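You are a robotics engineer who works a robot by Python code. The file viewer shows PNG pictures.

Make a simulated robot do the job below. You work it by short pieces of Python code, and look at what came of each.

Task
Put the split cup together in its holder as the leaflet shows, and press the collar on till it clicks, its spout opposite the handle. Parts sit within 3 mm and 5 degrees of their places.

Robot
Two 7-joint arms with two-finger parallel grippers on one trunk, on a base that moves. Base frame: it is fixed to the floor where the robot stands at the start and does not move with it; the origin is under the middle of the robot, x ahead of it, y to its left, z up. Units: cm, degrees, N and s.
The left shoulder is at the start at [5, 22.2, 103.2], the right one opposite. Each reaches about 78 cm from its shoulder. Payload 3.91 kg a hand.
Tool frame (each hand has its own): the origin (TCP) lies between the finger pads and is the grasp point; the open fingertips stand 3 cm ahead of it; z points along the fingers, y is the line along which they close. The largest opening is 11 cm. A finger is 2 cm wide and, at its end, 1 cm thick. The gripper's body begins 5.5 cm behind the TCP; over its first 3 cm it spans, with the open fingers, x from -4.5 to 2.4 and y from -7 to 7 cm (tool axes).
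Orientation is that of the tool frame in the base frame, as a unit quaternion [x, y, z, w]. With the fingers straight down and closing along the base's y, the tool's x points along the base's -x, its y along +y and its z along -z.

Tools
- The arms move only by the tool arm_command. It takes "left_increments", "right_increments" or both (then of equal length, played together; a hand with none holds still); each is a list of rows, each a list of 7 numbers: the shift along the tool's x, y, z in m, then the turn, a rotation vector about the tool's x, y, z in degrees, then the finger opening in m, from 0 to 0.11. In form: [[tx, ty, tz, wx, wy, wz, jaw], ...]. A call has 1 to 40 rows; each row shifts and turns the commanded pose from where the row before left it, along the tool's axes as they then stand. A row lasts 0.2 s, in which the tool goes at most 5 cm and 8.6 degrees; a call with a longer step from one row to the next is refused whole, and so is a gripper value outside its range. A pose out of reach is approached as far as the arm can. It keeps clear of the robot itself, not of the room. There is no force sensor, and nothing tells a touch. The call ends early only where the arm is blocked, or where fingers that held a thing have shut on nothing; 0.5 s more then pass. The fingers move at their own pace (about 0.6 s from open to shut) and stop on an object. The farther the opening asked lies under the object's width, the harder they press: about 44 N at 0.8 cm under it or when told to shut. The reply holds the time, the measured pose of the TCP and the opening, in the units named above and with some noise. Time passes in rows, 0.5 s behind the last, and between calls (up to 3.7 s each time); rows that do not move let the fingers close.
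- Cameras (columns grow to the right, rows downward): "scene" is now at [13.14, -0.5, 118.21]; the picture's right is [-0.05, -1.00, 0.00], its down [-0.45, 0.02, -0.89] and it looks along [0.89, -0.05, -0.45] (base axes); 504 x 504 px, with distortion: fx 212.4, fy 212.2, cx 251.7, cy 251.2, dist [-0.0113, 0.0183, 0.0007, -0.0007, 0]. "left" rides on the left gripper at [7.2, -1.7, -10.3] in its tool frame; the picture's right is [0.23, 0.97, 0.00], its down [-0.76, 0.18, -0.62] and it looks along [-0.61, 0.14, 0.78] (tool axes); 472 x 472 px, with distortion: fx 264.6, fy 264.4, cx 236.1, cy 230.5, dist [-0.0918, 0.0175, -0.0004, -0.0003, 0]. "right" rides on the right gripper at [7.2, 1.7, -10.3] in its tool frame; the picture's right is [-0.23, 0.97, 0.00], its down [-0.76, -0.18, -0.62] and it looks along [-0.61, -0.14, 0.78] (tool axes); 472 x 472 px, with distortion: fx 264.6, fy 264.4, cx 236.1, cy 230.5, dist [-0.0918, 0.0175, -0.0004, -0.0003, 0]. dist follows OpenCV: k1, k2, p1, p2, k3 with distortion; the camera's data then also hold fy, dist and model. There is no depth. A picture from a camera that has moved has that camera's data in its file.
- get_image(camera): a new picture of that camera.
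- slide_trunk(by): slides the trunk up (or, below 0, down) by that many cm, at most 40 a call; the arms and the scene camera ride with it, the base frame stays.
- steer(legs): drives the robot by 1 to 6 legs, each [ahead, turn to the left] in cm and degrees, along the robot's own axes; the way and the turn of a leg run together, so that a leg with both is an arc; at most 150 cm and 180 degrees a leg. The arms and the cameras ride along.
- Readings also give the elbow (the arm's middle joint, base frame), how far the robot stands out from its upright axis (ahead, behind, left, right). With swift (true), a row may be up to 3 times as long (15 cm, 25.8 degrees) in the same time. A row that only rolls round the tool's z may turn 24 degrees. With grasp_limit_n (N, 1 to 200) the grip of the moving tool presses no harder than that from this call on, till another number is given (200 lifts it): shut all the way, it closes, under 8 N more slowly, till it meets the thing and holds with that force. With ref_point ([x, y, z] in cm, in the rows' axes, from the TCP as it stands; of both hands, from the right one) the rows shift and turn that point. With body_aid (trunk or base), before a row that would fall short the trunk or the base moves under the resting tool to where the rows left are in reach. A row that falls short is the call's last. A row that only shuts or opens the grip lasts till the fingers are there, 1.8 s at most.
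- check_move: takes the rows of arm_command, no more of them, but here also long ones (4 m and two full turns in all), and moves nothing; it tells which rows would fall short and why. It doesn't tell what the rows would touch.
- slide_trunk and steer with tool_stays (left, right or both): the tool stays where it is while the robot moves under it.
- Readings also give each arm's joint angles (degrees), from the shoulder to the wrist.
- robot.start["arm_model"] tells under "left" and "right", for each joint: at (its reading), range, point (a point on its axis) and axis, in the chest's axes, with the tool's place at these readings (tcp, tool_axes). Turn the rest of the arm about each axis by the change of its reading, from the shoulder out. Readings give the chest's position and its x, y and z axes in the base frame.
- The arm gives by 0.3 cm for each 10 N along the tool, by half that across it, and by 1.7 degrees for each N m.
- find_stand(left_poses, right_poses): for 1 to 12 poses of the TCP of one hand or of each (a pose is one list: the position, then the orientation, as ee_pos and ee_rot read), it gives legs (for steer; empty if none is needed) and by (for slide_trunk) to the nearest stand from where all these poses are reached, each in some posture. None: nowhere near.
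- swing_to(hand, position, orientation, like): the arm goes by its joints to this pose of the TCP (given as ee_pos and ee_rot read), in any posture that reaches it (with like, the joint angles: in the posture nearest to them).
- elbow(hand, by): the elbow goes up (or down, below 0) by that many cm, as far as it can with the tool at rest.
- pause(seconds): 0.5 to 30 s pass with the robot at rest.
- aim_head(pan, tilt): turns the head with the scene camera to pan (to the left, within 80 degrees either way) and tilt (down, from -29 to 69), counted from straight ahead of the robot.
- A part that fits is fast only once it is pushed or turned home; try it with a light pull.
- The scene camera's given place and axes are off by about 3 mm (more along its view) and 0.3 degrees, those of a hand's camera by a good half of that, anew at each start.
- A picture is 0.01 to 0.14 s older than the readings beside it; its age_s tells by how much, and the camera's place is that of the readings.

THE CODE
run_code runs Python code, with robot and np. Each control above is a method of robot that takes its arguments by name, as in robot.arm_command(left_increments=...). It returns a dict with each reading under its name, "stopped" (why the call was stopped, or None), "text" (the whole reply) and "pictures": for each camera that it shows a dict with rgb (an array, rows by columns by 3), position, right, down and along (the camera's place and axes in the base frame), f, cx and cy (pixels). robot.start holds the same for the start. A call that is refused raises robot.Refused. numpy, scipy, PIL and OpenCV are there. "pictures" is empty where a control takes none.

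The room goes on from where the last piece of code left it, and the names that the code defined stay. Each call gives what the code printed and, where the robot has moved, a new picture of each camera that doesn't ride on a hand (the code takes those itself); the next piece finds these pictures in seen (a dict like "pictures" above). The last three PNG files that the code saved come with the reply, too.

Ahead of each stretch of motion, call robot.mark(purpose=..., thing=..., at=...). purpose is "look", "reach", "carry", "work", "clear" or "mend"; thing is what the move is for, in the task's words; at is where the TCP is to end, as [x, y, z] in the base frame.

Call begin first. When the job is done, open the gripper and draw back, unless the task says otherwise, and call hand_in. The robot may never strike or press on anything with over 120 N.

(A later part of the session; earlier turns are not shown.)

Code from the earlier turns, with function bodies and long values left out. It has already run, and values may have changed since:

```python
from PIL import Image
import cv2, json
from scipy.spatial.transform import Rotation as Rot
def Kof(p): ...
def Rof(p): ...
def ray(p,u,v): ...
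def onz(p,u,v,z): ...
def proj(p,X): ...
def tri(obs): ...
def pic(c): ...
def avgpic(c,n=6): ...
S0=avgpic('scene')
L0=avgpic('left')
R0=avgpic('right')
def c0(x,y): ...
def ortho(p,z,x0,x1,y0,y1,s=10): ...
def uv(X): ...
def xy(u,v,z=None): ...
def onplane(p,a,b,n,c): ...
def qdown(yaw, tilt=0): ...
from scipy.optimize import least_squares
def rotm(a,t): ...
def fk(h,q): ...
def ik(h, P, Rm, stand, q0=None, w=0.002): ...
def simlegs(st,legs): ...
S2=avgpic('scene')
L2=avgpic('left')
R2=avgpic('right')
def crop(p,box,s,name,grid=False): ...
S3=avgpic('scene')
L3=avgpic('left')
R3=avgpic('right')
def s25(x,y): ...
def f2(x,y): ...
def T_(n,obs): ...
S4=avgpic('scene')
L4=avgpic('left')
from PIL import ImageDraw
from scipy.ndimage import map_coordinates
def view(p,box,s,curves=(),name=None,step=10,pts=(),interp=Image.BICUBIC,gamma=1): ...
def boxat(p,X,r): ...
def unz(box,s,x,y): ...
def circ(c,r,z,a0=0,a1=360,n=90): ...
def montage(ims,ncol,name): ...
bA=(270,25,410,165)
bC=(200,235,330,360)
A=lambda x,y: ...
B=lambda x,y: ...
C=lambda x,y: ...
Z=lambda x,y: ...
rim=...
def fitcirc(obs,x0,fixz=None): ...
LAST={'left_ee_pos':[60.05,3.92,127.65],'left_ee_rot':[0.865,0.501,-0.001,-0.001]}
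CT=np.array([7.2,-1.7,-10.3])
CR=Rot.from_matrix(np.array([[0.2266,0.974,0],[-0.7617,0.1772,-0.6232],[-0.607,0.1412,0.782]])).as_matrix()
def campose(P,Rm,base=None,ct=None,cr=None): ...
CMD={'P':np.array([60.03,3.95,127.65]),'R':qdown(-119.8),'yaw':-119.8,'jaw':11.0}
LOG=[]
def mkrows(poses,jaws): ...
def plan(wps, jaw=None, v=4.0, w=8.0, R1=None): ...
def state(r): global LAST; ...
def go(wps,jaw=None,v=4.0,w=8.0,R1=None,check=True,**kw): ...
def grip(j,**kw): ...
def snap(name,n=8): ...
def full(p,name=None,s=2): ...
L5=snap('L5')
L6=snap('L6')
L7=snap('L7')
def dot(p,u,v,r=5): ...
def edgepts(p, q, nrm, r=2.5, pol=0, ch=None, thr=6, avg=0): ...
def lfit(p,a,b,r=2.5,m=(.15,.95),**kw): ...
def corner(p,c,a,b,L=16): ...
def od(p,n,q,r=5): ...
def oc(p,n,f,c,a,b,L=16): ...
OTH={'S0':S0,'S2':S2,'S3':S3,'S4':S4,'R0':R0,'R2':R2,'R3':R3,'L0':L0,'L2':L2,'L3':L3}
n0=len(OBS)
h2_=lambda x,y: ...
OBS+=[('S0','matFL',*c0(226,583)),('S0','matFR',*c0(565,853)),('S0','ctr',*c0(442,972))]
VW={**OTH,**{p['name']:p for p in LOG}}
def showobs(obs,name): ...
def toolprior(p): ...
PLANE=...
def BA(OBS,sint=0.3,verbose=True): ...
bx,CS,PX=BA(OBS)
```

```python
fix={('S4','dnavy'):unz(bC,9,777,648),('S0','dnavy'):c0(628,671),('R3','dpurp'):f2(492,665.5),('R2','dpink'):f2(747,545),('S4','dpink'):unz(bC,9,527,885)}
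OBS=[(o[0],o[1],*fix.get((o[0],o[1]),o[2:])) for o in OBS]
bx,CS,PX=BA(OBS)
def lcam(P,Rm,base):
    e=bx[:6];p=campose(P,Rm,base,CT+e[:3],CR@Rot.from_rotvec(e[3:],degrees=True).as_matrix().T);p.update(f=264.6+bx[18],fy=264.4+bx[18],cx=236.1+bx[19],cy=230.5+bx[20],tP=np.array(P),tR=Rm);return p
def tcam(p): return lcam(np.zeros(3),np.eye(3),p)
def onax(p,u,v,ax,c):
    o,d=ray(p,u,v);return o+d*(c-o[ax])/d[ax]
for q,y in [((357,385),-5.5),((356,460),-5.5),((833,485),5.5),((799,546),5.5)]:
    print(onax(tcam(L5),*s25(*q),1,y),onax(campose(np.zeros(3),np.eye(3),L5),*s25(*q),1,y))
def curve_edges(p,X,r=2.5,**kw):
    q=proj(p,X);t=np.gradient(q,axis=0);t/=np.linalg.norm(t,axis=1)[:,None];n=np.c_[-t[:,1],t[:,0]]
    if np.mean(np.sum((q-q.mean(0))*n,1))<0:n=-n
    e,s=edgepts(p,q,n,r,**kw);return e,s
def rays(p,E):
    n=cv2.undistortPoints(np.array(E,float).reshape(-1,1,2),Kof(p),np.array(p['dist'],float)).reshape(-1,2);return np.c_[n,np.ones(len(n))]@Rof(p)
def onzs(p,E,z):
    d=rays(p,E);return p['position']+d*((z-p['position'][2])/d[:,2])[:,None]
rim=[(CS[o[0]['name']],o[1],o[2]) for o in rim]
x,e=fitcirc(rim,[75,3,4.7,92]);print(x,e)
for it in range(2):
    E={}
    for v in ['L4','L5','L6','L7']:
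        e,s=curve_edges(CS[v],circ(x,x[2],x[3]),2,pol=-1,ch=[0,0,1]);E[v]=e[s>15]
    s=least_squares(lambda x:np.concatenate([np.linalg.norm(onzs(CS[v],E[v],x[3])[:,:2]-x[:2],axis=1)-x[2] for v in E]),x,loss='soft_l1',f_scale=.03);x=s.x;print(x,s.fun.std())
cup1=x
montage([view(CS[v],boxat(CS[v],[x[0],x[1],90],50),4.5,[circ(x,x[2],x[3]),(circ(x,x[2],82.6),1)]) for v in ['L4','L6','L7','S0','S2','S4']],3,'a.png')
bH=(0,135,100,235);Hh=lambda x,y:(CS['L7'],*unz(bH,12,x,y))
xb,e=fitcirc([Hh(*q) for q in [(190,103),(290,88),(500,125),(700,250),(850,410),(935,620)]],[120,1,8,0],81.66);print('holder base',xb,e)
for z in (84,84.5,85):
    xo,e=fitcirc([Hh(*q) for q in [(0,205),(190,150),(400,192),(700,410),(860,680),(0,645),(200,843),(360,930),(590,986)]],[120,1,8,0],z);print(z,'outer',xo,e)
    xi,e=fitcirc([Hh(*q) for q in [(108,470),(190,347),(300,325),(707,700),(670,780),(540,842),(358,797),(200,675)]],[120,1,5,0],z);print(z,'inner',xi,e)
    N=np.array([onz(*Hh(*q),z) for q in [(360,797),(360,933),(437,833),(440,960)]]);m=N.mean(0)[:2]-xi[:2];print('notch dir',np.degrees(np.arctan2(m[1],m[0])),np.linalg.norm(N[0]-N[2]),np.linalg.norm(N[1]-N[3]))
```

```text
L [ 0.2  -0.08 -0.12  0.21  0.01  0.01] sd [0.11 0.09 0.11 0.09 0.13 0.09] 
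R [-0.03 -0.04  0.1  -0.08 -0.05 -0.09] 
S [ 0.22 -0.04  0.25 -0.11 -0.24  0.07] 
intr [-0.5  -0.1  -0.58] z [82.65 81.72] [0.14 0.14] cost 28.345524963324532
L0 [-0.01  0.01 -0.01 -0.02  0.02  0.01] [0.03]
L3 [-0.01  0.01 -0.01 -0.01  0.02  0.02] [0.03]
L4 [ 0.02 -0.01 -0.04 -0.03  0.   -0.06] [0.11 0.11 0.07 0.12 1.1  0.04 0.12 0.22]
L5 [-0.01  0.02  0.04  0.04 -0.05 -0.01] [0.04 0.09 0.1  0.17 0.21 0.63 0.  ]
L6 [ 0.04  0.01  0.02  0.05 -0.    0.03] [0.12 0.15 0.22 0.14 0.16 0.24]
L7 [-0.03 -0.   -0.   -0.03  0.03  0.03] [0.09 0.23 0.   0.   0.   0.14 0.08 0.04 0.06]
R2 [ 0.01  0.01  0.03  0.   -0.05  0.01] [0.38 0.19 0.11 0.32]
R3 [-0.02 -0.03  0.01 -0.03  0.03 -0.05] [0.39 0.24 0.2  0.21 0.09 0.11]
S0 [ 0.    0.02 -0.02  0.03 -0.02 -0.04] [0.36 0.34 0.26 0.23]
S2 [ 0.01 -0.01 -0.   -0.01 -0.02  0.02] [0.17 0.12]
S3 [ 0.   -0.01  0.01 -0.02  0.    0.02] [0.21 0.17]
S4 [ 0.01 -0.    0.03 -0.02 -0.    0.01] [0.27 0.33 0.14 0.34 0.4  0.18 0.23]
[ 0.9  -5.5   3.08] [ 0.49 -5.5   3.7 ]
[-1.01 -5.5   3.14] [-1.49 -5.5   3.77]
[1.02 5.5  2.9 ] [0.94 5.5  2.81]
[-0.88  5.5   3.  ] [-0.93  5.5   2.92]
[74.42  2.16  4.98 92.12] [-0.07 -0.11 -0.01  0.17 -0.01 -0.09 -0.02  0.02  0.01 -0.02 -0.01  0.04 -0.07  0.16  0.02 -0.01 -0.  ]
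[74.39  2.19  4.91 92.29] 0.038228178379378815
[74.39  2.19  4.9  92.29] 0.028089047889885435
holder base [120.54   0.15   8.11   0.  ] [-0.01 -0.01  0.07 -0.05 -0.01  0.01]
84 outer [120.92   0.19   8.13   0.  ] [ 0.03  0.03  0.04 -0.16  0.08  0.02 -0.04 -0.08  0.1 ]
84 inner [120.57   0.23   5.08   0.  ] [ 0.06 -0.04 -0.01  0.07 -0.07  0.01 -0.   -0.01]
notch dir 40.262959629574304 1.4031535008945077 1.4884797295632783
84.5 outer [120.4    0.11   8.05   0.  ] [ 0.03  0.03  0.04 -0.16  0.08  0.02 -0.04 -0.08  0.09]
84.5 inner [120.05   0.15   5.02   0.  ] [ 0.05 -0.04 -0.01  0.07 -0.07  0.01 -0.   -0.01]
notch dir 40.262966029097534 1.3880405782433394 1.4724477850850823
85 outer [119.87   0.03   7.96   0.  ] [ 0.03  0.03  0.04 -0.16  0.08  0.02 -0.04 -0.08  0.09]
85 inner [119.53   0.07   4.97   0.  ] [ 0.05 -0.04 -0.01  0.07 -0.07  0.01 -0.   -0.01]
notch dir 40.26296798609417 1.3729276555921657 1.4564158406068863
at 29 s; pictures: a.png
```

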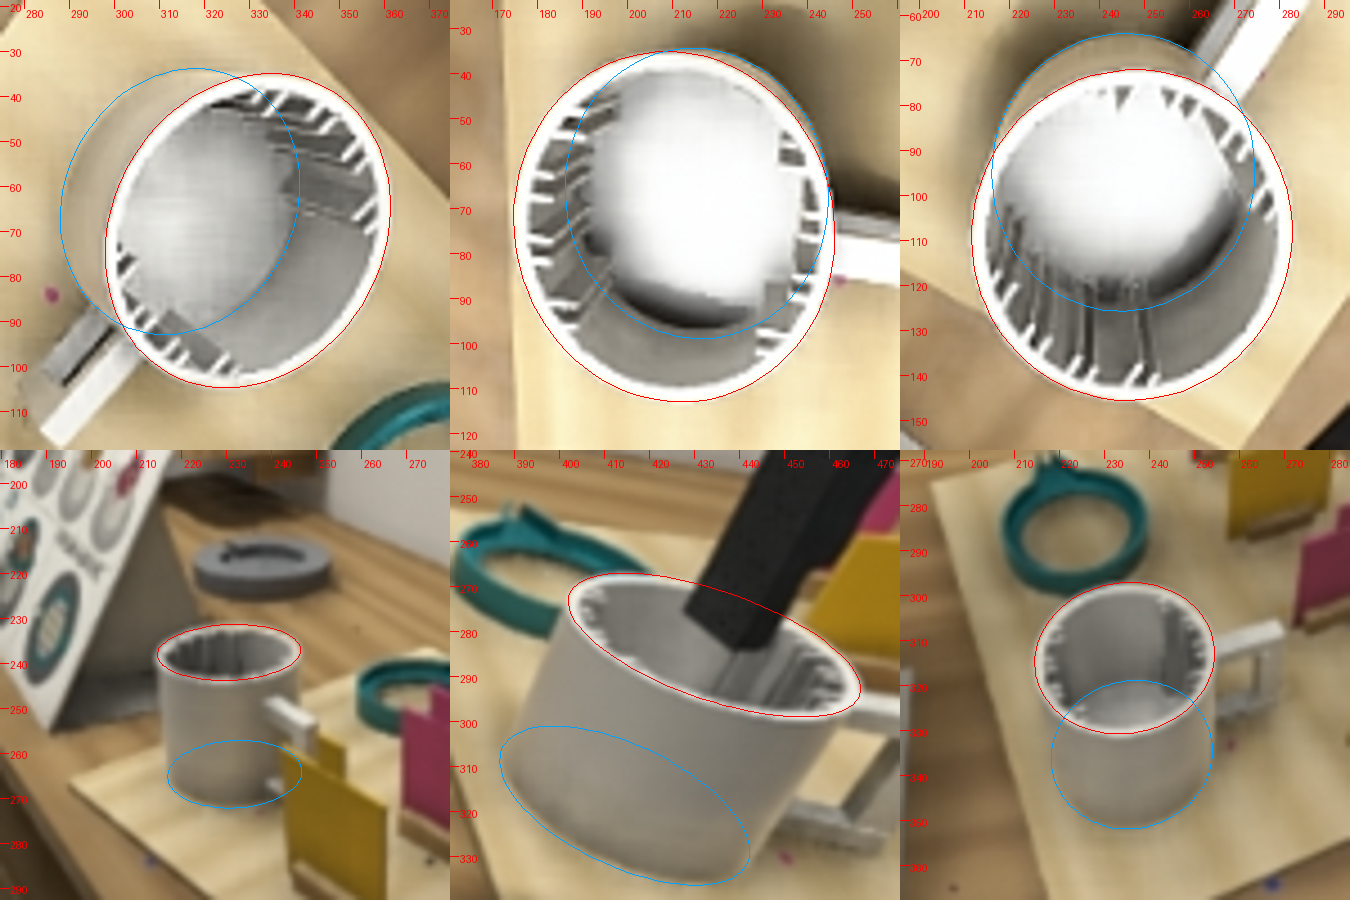

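```python
def top(p,c,z,yaw,half=6,s=60,grid=1,hx=None,gamma=1):
    # view from above on plane z; picture right = direction yaw, up = yaw+90
    x0,x1=(-half,half) if hx is None else hx
    a=np.radians(yaw);e1=np.array([np.cos(a),np.sin(a)]);e2=np.array([-e1[1],e1[0]])
    X,Y=np.meshgrid(np.arange(x0,x1,1/s),np.arange(half,-half,-1/s));W=np.array(c[:2])+X.reshape(-1,1)*e1+Y.reshape(-1,1)*e2
    q=proj(p,np.c_[W,np.full(len(W),z)]).astype(np.float32)
    a_=cv2.remap(p['rgb'],q[:,0].reshape(X.shape),q[:,1].reshape(X.shape),cv2.INTER_CUBIC)
    if gamma!=1: a_=(255*(a_/255.)**gamma).astype(np.uint8)
    im=Image.fromarray(a_);d=ImageDraw.Draw(im)
    if grid:
        for gx in np.arange(np.ceil(x0),x1,grid):
            d.text(((gx-x0)*s,0),'%g'%gx,fill=(255,0,0))
            for gy in np.arange(-np.floor(half),half,grid):
                x,y=(gx-x0)*s,(half-gy)*s;d.line([(x-2,y),(x+2,y)],fill=(255,0,0));d.line([(x,y-2),(x,y+2)],fill=(255,0,0))
        for gy in np.arange(-np.floor(half),half,grid): d.text((0,(half-gy)*s),'%g'%gy,fill=(255,0,0))
    return im
def cal(o): return (CS[o[0]['name']],o[1],o[2])
h1=T_('handle a',[cal(o) for o in [A(123,805),C(634,664),Z(487,527),(L5,*s25(682,219)),(L6,*s25(690,224)),(L7,*s25(729,124))]]);h2=T_('handle b',[cal(o) for o in [A(167,846),C(620,637),Z(502,519),(L5,*s25(701,214)),(L6,*s25(693,202)),(L7,*s25(712,107))]])
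hm=(h1+h2)/2;hd=np.degrees(np.arctan2(*(hm[:2]-cup1[:2])[::-1]));print('handle dir',hd,np.linalg.norm(hm[:2]-cup1[:2]),np.linalg.norm(h1-h2))
montage([top(CS[v],cup1,cup1[3],hd+180,5.5,55) for v in ['L4','L5','L6','L7']],2,'a.png')
montage([top(CS[v],[120.5,.15],84.35,40,9,35) for v in ['L7','S0']],2,'b.png')
```

```text
handle a [66.34 -2.68 90.3 ] [18.46 13.86 90.3 ] [-0.3 -0.3  0.1  0.6  0.4 -0.5  0.3  0.5 -1.  -0.3  0.2 -0.7]
handle b [66.99 -3.65 90.36] [18.57 15.02 90.36] [-0.4 -0.4 -0.   0.1  0.7 -0.2 -0.  -0.2 -0.3  0.2  0.1  0.2]
handle dir -145.2734262316218 9.395930780729767 1.1619612216509023
at 29 s; pictures: a.png, b.png
```

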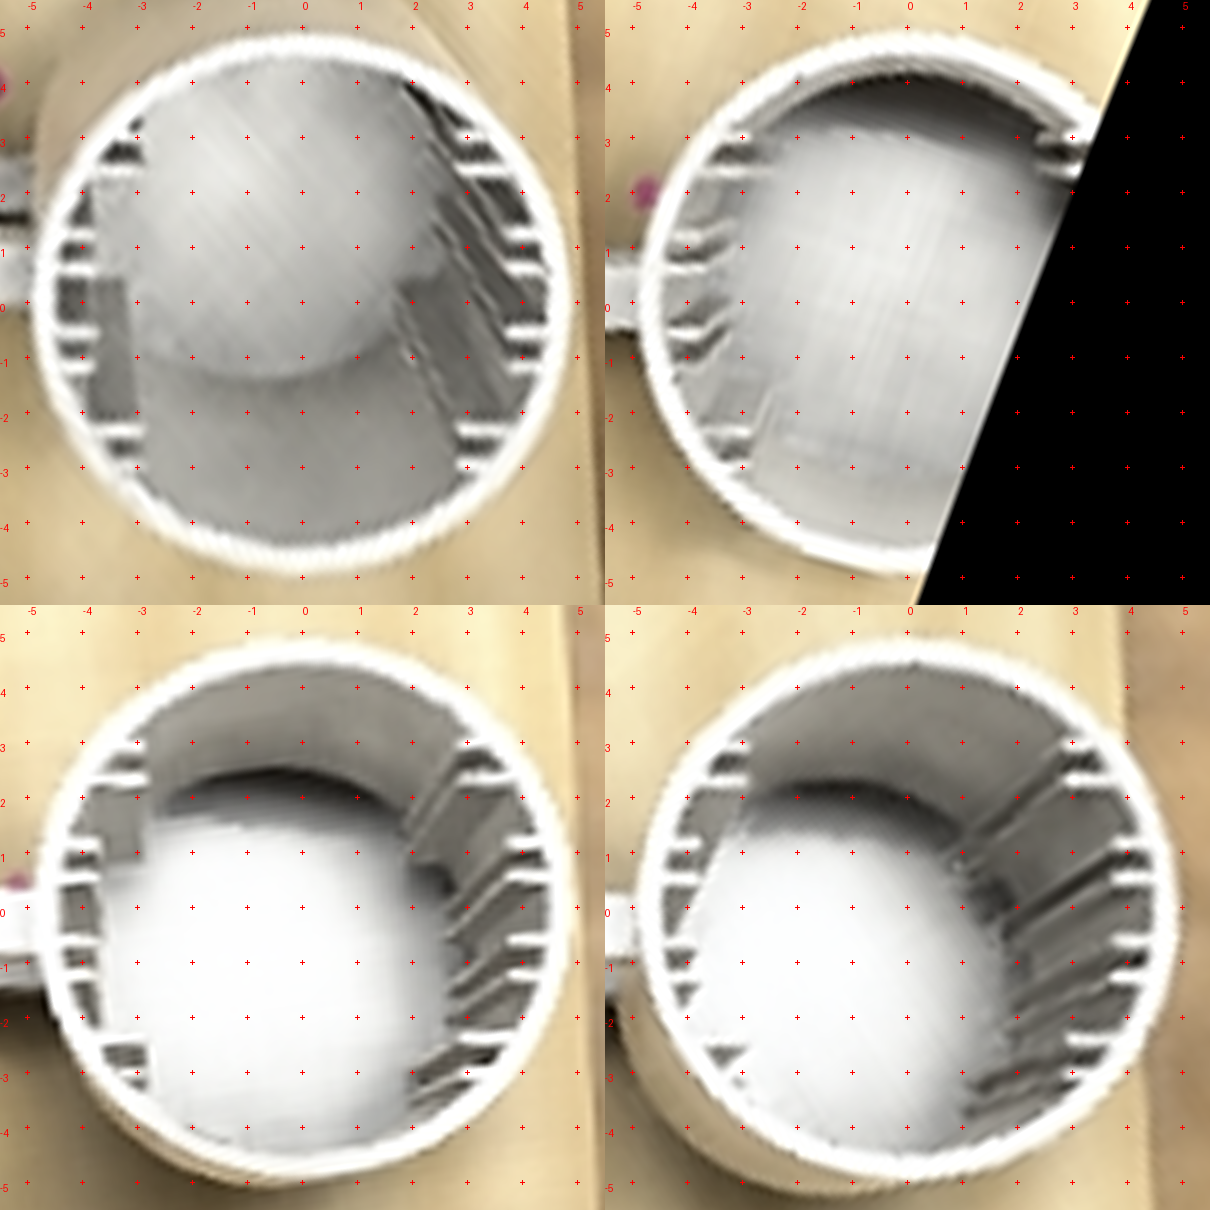

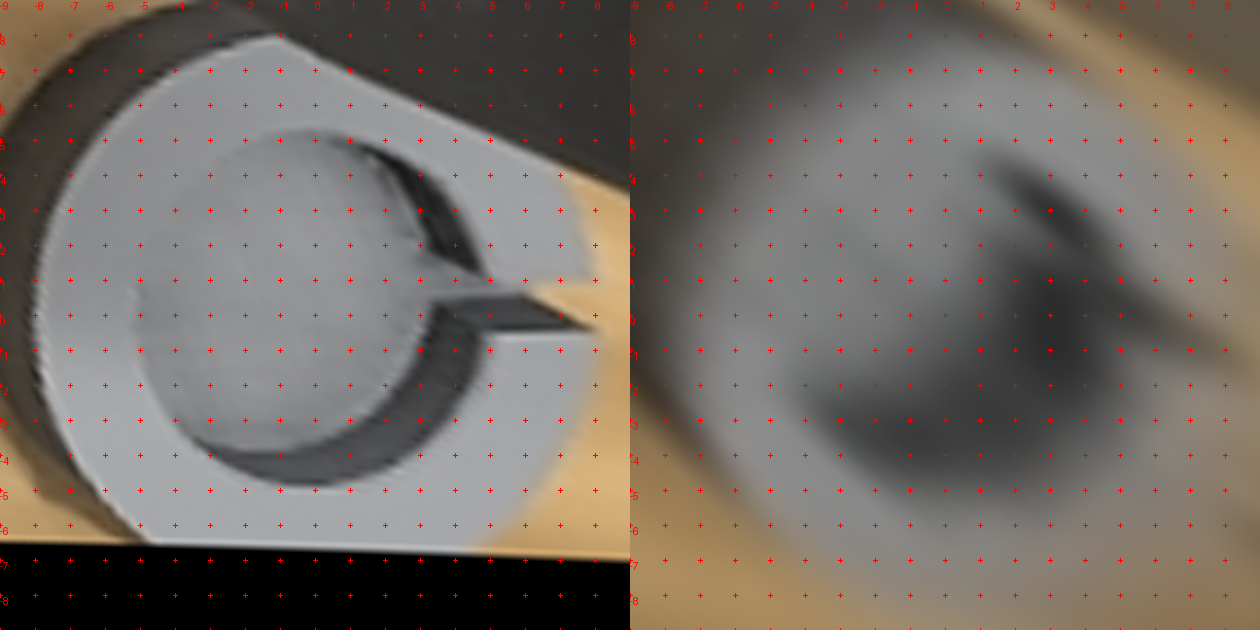

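```python
robot.mark(purpose='reach',thing='the cup',at=[74.4,2.2,91.8])
go([((74.39,2.19,101),-325.3)]);L8=snap('L8')
full(L8,'a.png',2.5)
def cam(p): 
    P,R=toolprior(p);return lcam(P,R.as_matrix(),p)
top(cam(L8),cup1,cup1[3],34.7,5.5,100).save('b.png')
```

```text
t 31.0 stop None P [ 74.43   2.12 101.03] err [ 0.04 -0.07  0.03] rerr [-0.25  0.04 -0.1 ] gap 11.01 
   q [82.9, 84.7, -90.2, 132.5, 84.7, -84.9, -157.5] elbow [ 55.85  19.6  122.68] chest [62.06, 44.18, 123.32]
at 31 s; pictures: scene, a.png, b.png
```

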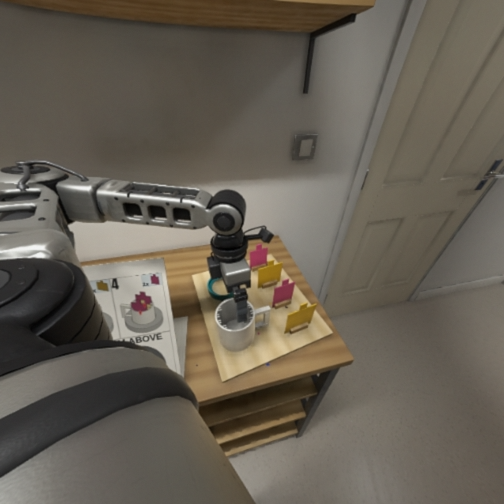

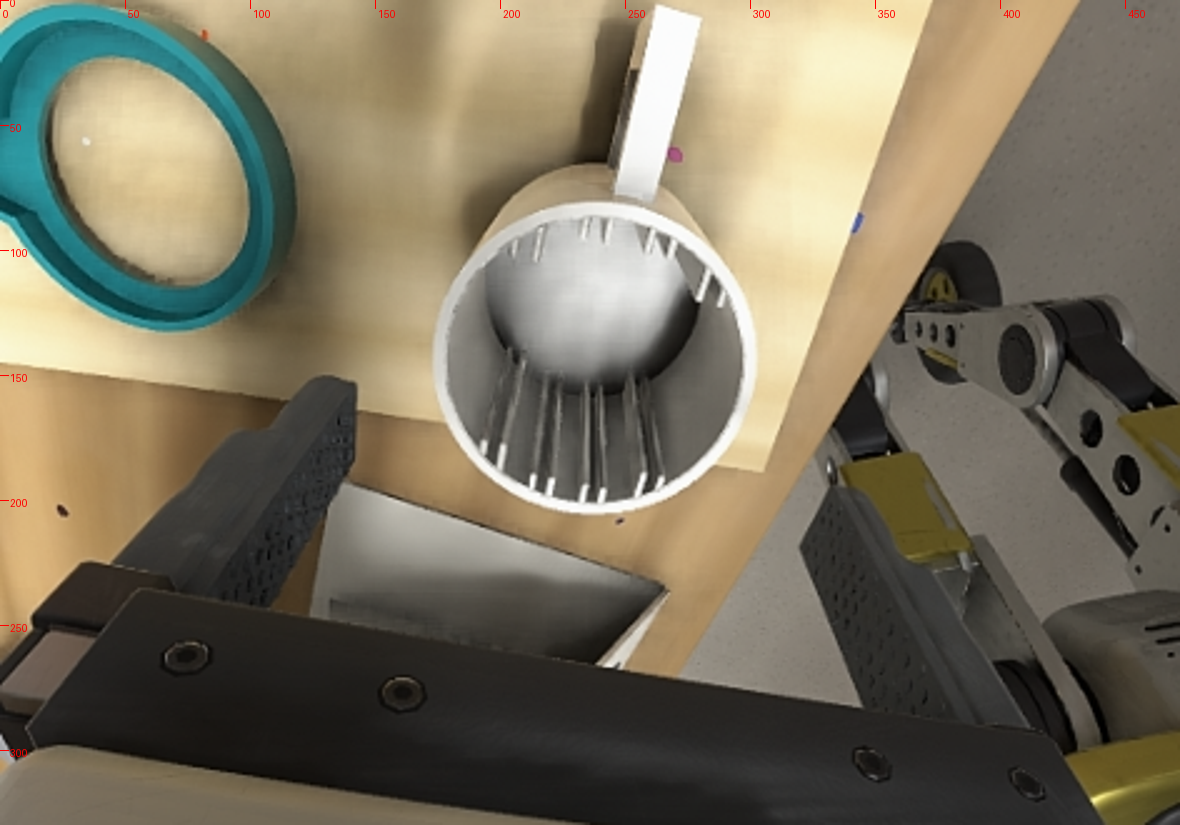

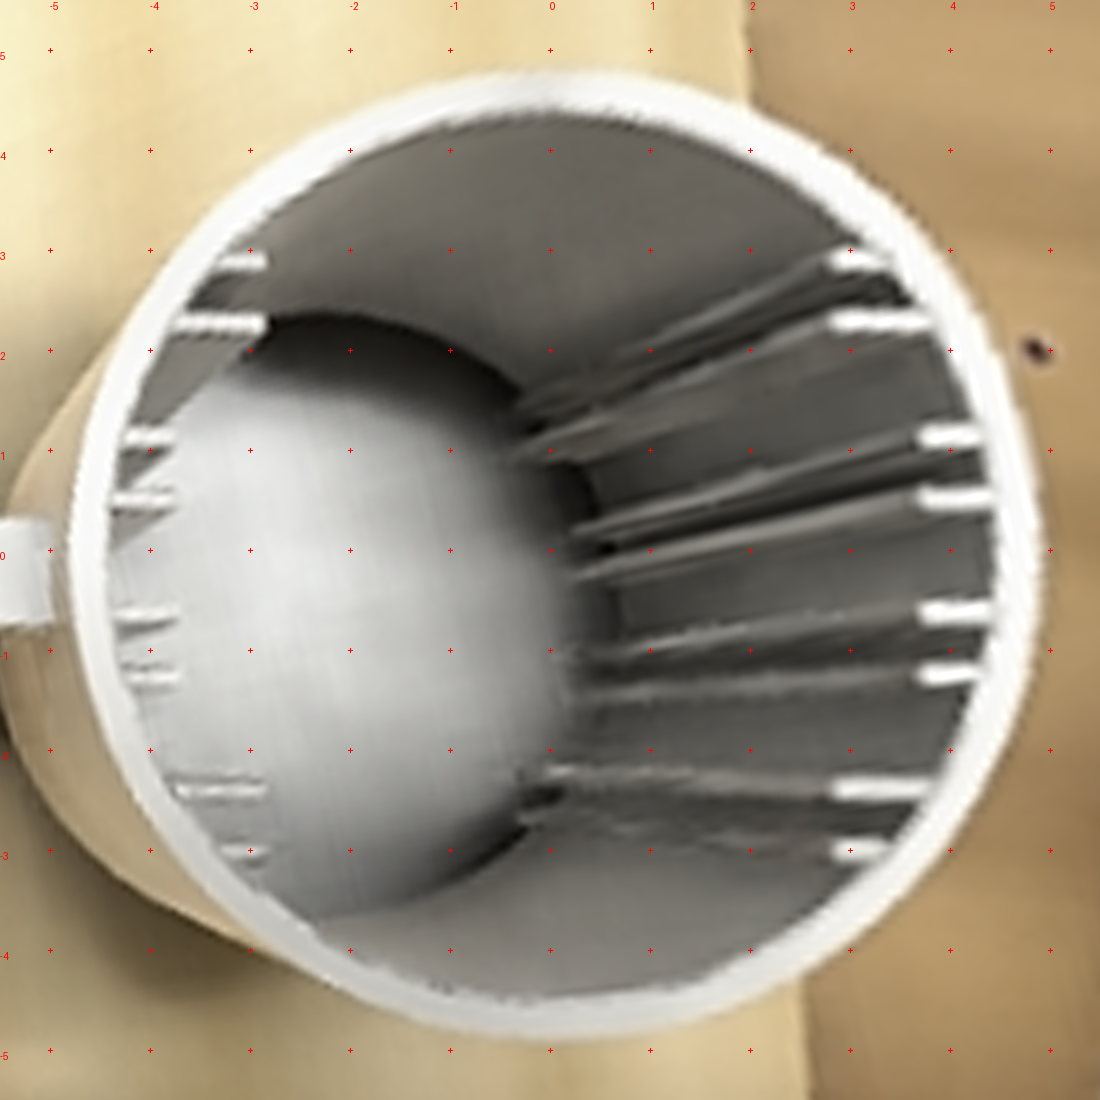

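```python
go([((74.41,2.18,91.9),-325.2)],v=3);L9=snap('L9')
grip(8.5,grasp_limit_n=25);L10=snap('L10')
full(L9,'a.png',2.5);full(L10,'b.png',2.5)
```

```text
t 32.4 stop None P [74.38  2.01 91.83] err [-0.03 -0.17 -0.07] rerr [ 0.03 -0.11 -0.11] gap 11.01 
   q [77.4, 79.7, -104.4, 126.9, 71.2, -70.3, -154.5] elbow [ 53.86  20.67 121.25] chest [62.05, 44.17, 123.35]
t 33.3 stop None P [74.38  2.03 91.83] err [-0.03 -0.15 -0.07] rerr [ 0.11  0.03 -0.11] gap 9.79 
   q [77.4, 79.7, -104.4, 127.0, 71.2, -70.3, -154.5] elbow [ 53.86  20.67 121.25] chest [62.05, 44.17, 123.34]
at 33 s; pictures: scene, a.png, b.png
```

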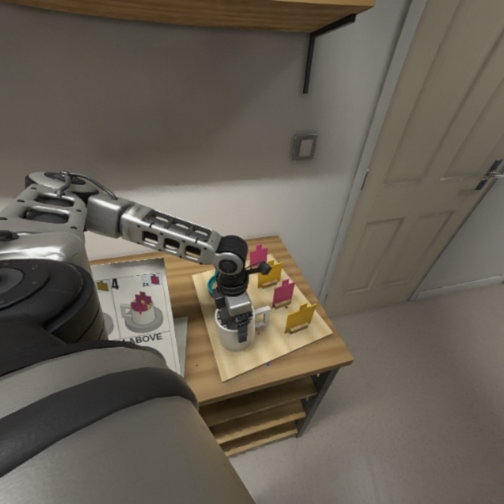

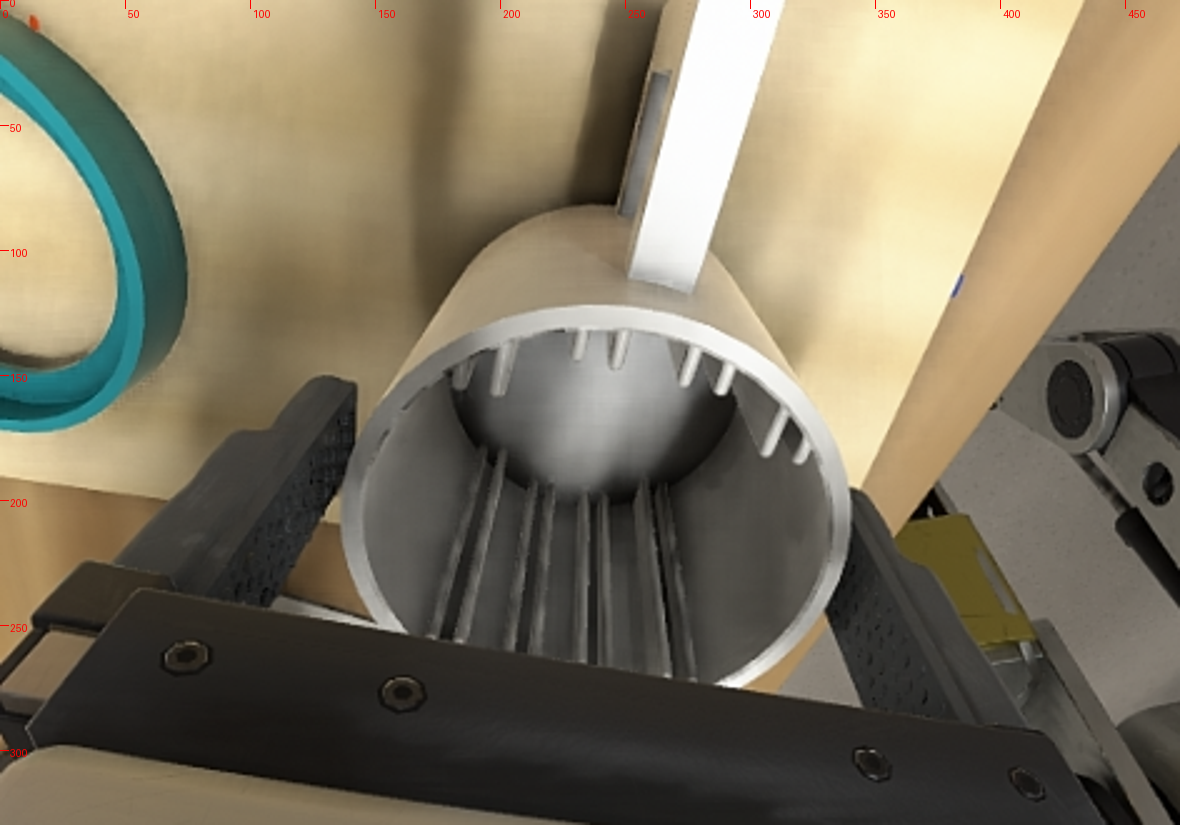

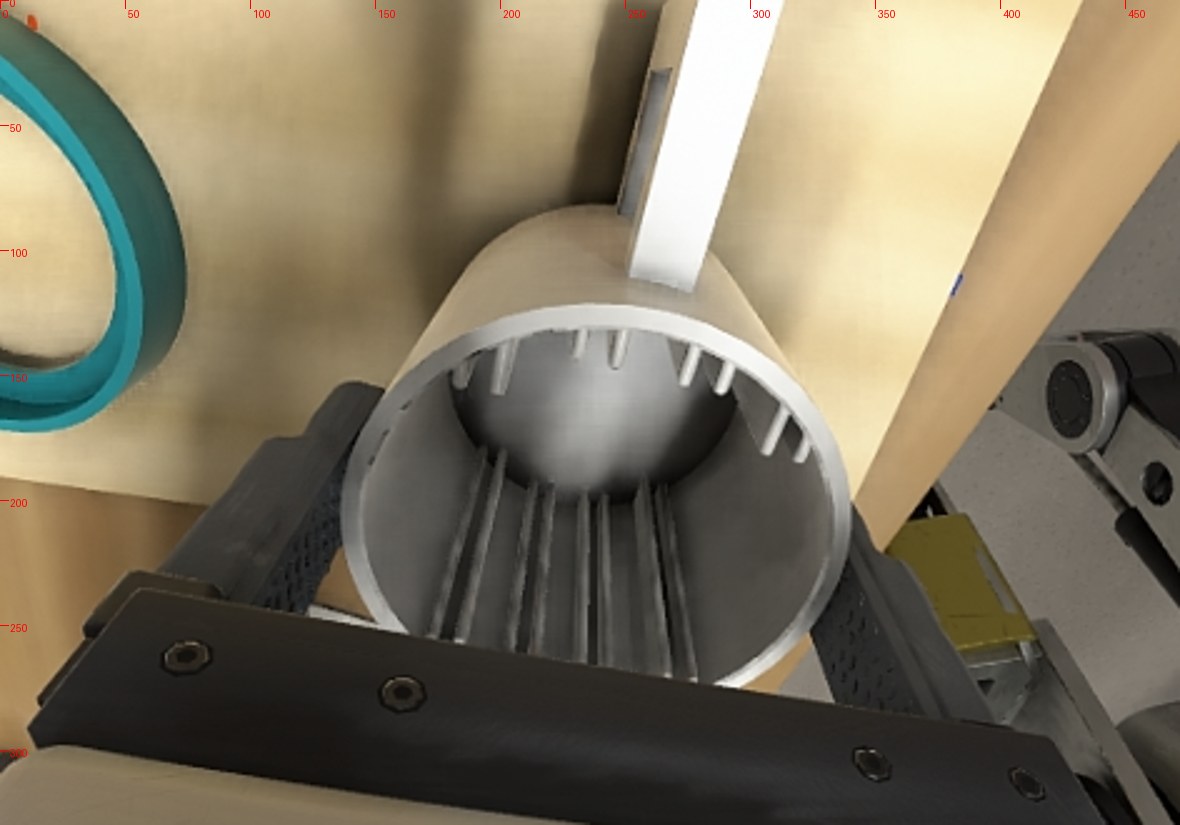

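```python
HC=np.array([120.25,0.18])
robot.mark(purpose='carry',thing='the cup into its holder',at=[120.2,0.2,91.6])
wps=[((74.41,2.18,100),-325.2),(xy(28.5,18,105),-320),(xy(32,30,105),-285),(xy(44,36.5,105),-230),(xy(58,37,104),-175),((*HC,100),-139)]
poses,_,_=plan(wps);print(len(poses));print(np.array([uv(p[0]) for p in poses])[::3])
go(wps);L11=snap('L11');full(L11,'a.png',2.5)
```

```text
28
[[ 27.87  13.45  93.86]
 [ 28.27  16.61 104.46]
 [ 29.94  26.5  105.  ]
 [ 33.89  31.03 105.  ]
 [ 39.09  33.85 105.  ]
 [ 44.15  36.58 105.  ]
 [ 49.83  37.52 104.78]
 [ 56.13  37.03 104.23]
 [ 62.16  37.09 102.71]
 [ 67.16  37.15 100.  ]]
t 37.0 stop stopped in row 17 (left hand): the held thing left the tool; the commanded pose is now the measured one P [101.27 -10.18 104.92] err [-18.98 -10.36   4.92] rerr [ 0.01 -0.4  84.07] gap 8.5 
   q [91.9, 102.8, -90.2, 87.8, 89.8, -91.6, -118.3] elbow [ 63.82  15.   123.14] chest [62.07, 44.19, 123.34]
time_s: 37.0
left_ee_pos: [101.27, -10.18, 104.92]
left_ee_rot: [0.93, -0.367, -0.003, 0.001]
left_finger_gap: 8.5
left_joint angles: [91.9, 102.8, -90.2, 87.8, 89.8, -91.6, -118.3]
left_elbow: [106.71, 18.03, 123.14]
right_ee_pos: [28.04, 22.41, 123.67]
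right_ee_rot: [0.865, 0.502, -0.001, 0.0]
right_finger_gap: 10.99
right_joint angles: [105.1, 46.6, -68.8, 110.9, -66.9, 115.2, -108.4]
right_elbow: [12.42, 42.89, 129.68]
left joints allow a turn about the tool's z of: [50.0, -290.0]
trunk travel left (down, up): [-47.5, 0.8]
robot x, y, heading: [62.09, 44.23, -119.8]
stands out: [40.2, 29.3, 71.1, 49.3]
chest position: [62.07, 44.19, 123.34]
chest axes: [[-0.4956, -0.8686, 0.0002], [0.8686, -0.4956, -0.0001], [0.0001, 0.0001, 1.0]]
head pan, tilt: [44.9, 38.0]
stopped in row 17 (left hand): the held thing left the tool; the commanded pose is now the measured one
Traceback (most recent call last):
  File "code26", line 6, in <module>
    go(wps);L11=snap('L11');full(L11,'a.png',2.5)
    ~~^^^^^
  File "code18", line 40, in go
    if r['stopped']: print(r['text']);raise RuntimeError('stopped')
                                      ^^^^^^^^^^^^^^^^^^^^^^^^^^^^^
RuntimeError: stopped
at 37 s; pictures: scene
```

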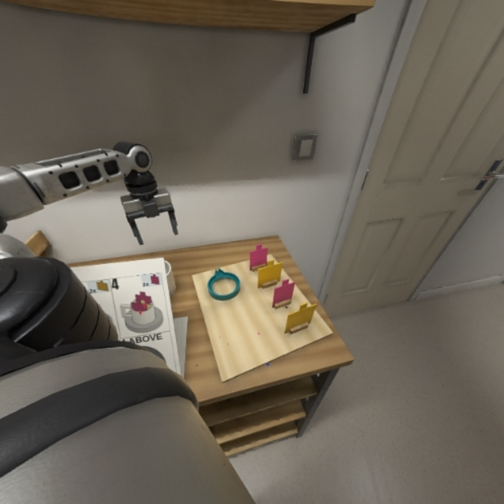

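```python
def resync():
    R=Rot.from_quat(LAST['left_ee_rot']);x=-R.apply([1,0,0]);y=np.degrees(np.arctan2(x[1],x[0]));y=y-360*np.round((y-(-170))/360)
    CMD.update(P=np.array(LAST['left_ee_pos'],float),R=R,yaw=y);print(CMD['P'],y)
resync()
L11=snap('L11');full(L11,'a.png',2.5)
view(avgpic('scene'),(110,190,330,360),5,name='b.png')
```

```text
[101.27 -10.18 104.92] -223.07129413066946
at 38 s; pictures: a.png, b.png
```

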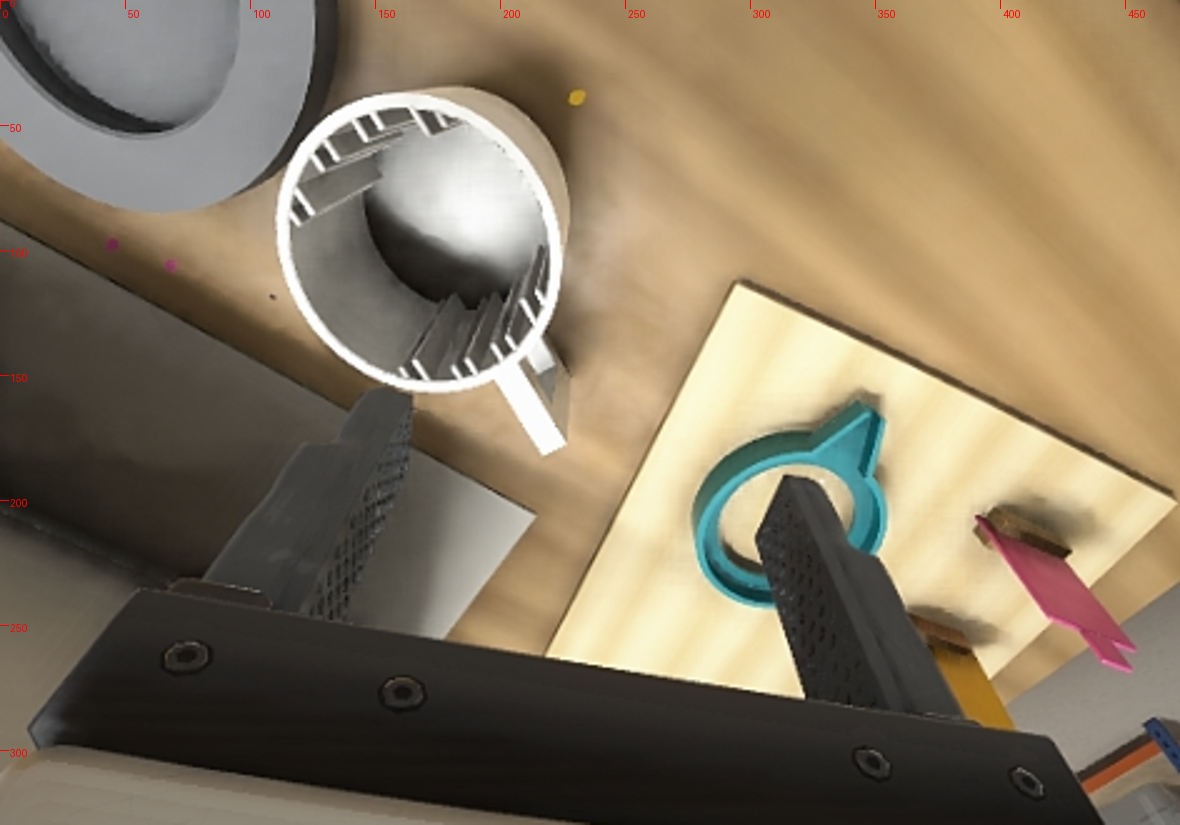

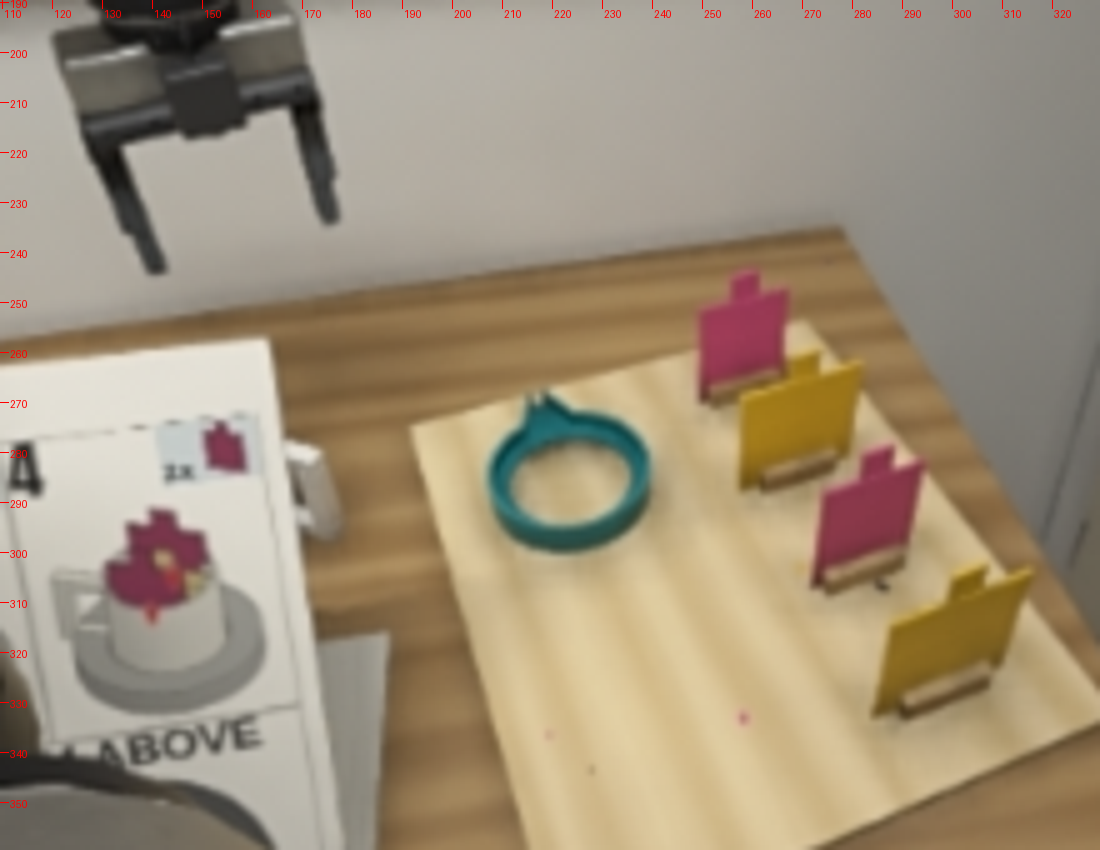

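```python
VW={**OTH,**{p['name']:p for p in LOG}}
n0=len(OBS)
od(L8,'dpink',s25(675,155),5);od(L8,'dbrown',s25(62,511));oc(L8,'matFL',s25,(765,472),(730,468),(780,430),12);od(L8,'dpurp',s25(620,521),3)
od(L11,'dyel2',s25(577,97),6);oc(L11,'matBL',s25,(735,283),(715,322),(775,303));oc(L11,'foot',s25,(537,515),(500,496),(512,550));oc(L11,'matBR',s25,(1174,501),(1135,482),(1145,529))
od(L11,'dm1',s25(112,244));od(L11,'dm2',s25(171,266));od(L11,'dk',s25(273,297),4)
showobs(OBS[n0:],'c.png')
bx,CS,PX=BA(OBS)
def fitrim(p,c,z,R=4.87,r=3,arc=(0,360),free=True,thr=10):
    x=np.r_[c[:2],R]
    for it in range(3):
        e,s=curve_edges(p,circ(x,x[2],z,*arc,n=180),r if it==0 else 2,pol=-1,ch=[0,0,1]);W=onzs(p,e[s>thr],z)[:,:2]
        s=least_squares(lambda x:np.linalg.norm(W-x[:2],axis=1)-(x[2] if free else R),x,loss='cauchy',f_scale=.03);x=s.x
    print('rim',np.round(x,3).tolist(),len(W),np.median(abs(s.fun)).round(3));return x
ZT=82+bx[22];ZM=82+bx[21];HCUP=92.29-82.65
c=onz(CS['L11'],*s25(420,243),ZT+HCUP);cup2=fitrim(CS['L11'],c,ZT+HCUP,r=5);print(uv(cup2[:2]))
hm=np.mean([onz(CS['L11'],*s25(*q),ZT+HCUP-1.96) for q in [(545,456),(568,443)]],0);hd=np.degrees(np.arctan2(*(hm[:2]-cup2[:2])[::-1]));print(hd,np.linalg.norm(hm[:2]-cup2[:2]))
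montage([top(CS['L11'],cup2,ZT+HCUP,hd+180,5.5,60),top(CS['L11'],HC,84.35,41,9,36)],2,'a.png')
Rm=qdown(-325.3).as_matrix();P=np.array([74.4,2.15,101])
for q in [(272,232),(266,243),(262,226),(248,224)]:
    o,d=ray(CS['S4'],*q);o=Rm.T@(o-P);d=Rm.T@d;print([o+d*(y-o[1])/d[1] for y in (-4,0)])
```

```text
L [ 0.3  -0.05 -0.13  0.22 -0.03  0.06] sd [0.08 0.07 0.11 0.07 0.11 0.08] 
R [-0.02 -0.04  0.11 -0.08 -0.05 -0.12] 
S [ 0.21 -0.03  0.27 -0.11 -0.25  0.05] 
intr [-0.33  0.09 -0.68] z [82.59 81.71] [0.12 0.13] cost 32.76686634522138
L0 [-0.    0.02 -0.02 -0.04  0.01 -0.01] [0.04]
L11 [ 0.01  0.02  0.    0.04 -0.01  0.02] [0.08 0.1  0.08 0.06 0.   0.   0.  ]
L3 [ 0.01  0.01 -0.01 -0.03 -0.01 -0.01] [0.02]
L4 [ 0.03 -0.02 -0.04 -0.04 -0.01 -0.07] [0.12 0.12 0.08 0.15 1.1  0.07 0.23 0.22]
L5 [-0.01  0.02  0.05  0.02 -0.04 -0.01] [0.03 0.23 0.12 0.17 0.26 0.63 0.07]
L6 [ 0.04  0.01  0.02  0.06 -0.    0.01] [0.15 0.18 0.14 0.1  0.13 0.27]
L7 [-0.01 -0.   -0.01 -0.03  0.02  0.02] [0.1  0.2  0.17 0.   0.   0.13 0.14 0.05 0.13]
L8 [-0.05 -0.01 -0.    0.    0.03  0.04] [0.19 0.07 0.08 0.07]
R2 [ 0.01  0.01  0.04  0.01 -0.05  0.01] [0.32 0.16 0.06 0.33]
R3 [-0.02 -0.03  0.01 -0.03  0.04 -0.05] [0.35 0.22 0.19 0.19 0.09 0.11]
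S0 [ 0.01  0.02 -0.02  0.05 -0.03 -0.04] [0.43 0.36 0.37 0.29]
S2 [ 0.01 -0.01 -0.   -0.02 -0.01  0.02] [0.1  0.05]
S3 [ 0.   -0.01  0.01 -0.03  0.    0.02] [0.19 0.14]
S4 [ 0.01 -0.    0.03 -0.01 -0.    0.01] [0.22 0.29 0.14 0.32 0.4  0.18 0.14]
rim [106.371, -6.152, 4.885] 173 0.008
[51.94 36.07]
177.35928441563746 9.490957402677227
[array([ 10.54,  -4.  , -10.14]), array([  8.57,   0.  , -12.98])]
[array([ 9.25, -4.  , -7.48]), array([  7.42,   0.  , -10.62])]
[array([  8.11,  -4.  , -12.15]), array([  6.41,   0.  , -14.77])]
[array([  5.  ,  -4.  , -13.25]), array([  3.66,   0.  , -15.74])]
at 38 s; pictures: c.png, a.png
```

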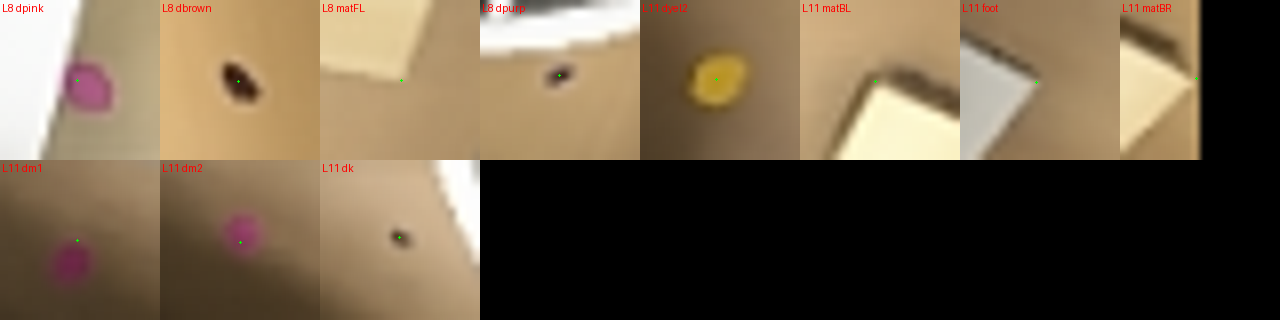

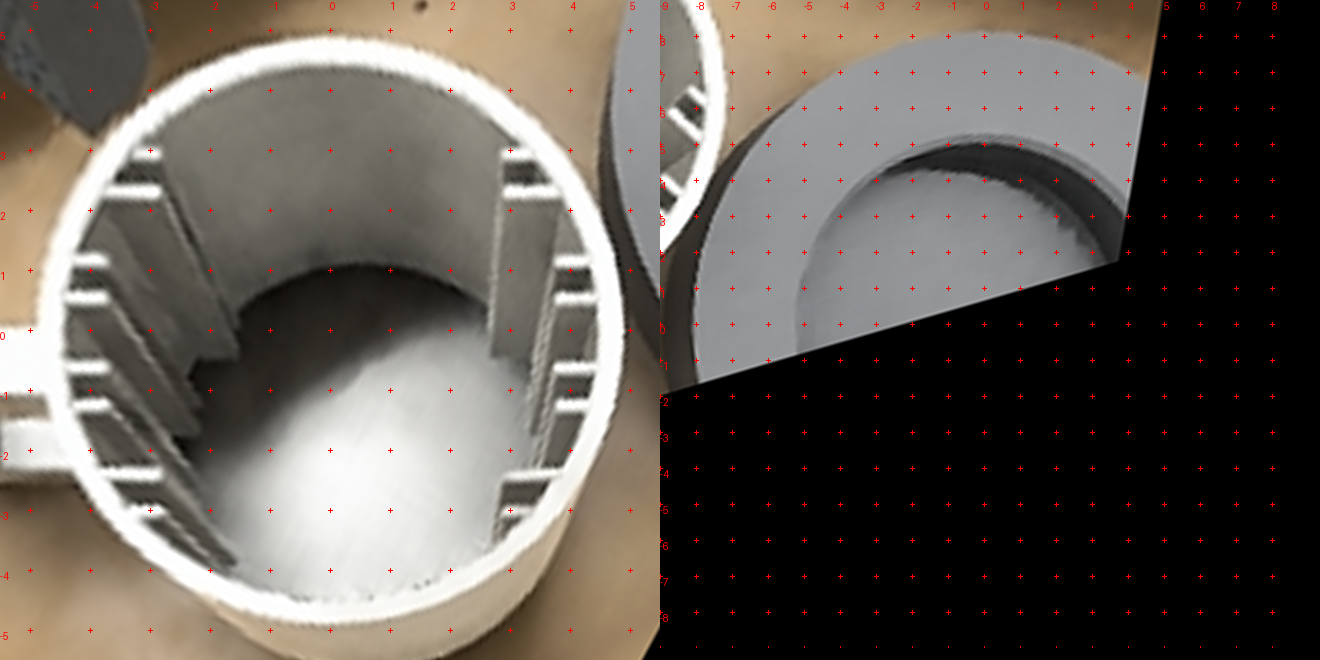

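```python
OBS=[o for o in OBS if (o[0],o[1]) not in [('L8','dpink'),('L11','dm1'),('L11','dm2')]];PLANE['tab']+=['dk']
robot.mark(purpose='mend',thing='the dropped cup',at=[106.4,-6.2,89.3])
go([((104.5,-7.7,104.9),-80)],jaw=11,w=8.5,R1=qdown(-80),grasp_limit_n=200);L12=snap('L12')
go([((106.37,-6.15,103),-2.6)],w=8.5);L13=snap('L13')
full(L12,'a.png',2.5);full(L13,'b.png',2.5)
```

```text
t 41.8 stop None P [104.56  -7.8  104.97] err [ 0.06 -0.1   0.07] rerr [-0.25  0.06  0.02] gap 11.01 
   q [89.4, 108.4, -87.9, 89.0, 90.0, -91.6, 20.4] elbow [ 66.01  12.87 123.01] chest [61.96, 44.26, 123.0]
t 44.4 stop None P [106.35  -5.97 102.94] err [-0.02  0.18 -0.06] rerr [-0.23 -0.11 -0.19] gap 11.01 
   q [91.2, 111.7, -93.1, 89.3, 89.6, -88.4, 94.8] elbow [ 67.57  11.48 122.77] chest [62.09, 44.03, 123.25]
at 44 s; pictures: scene, a.png, b.png
```

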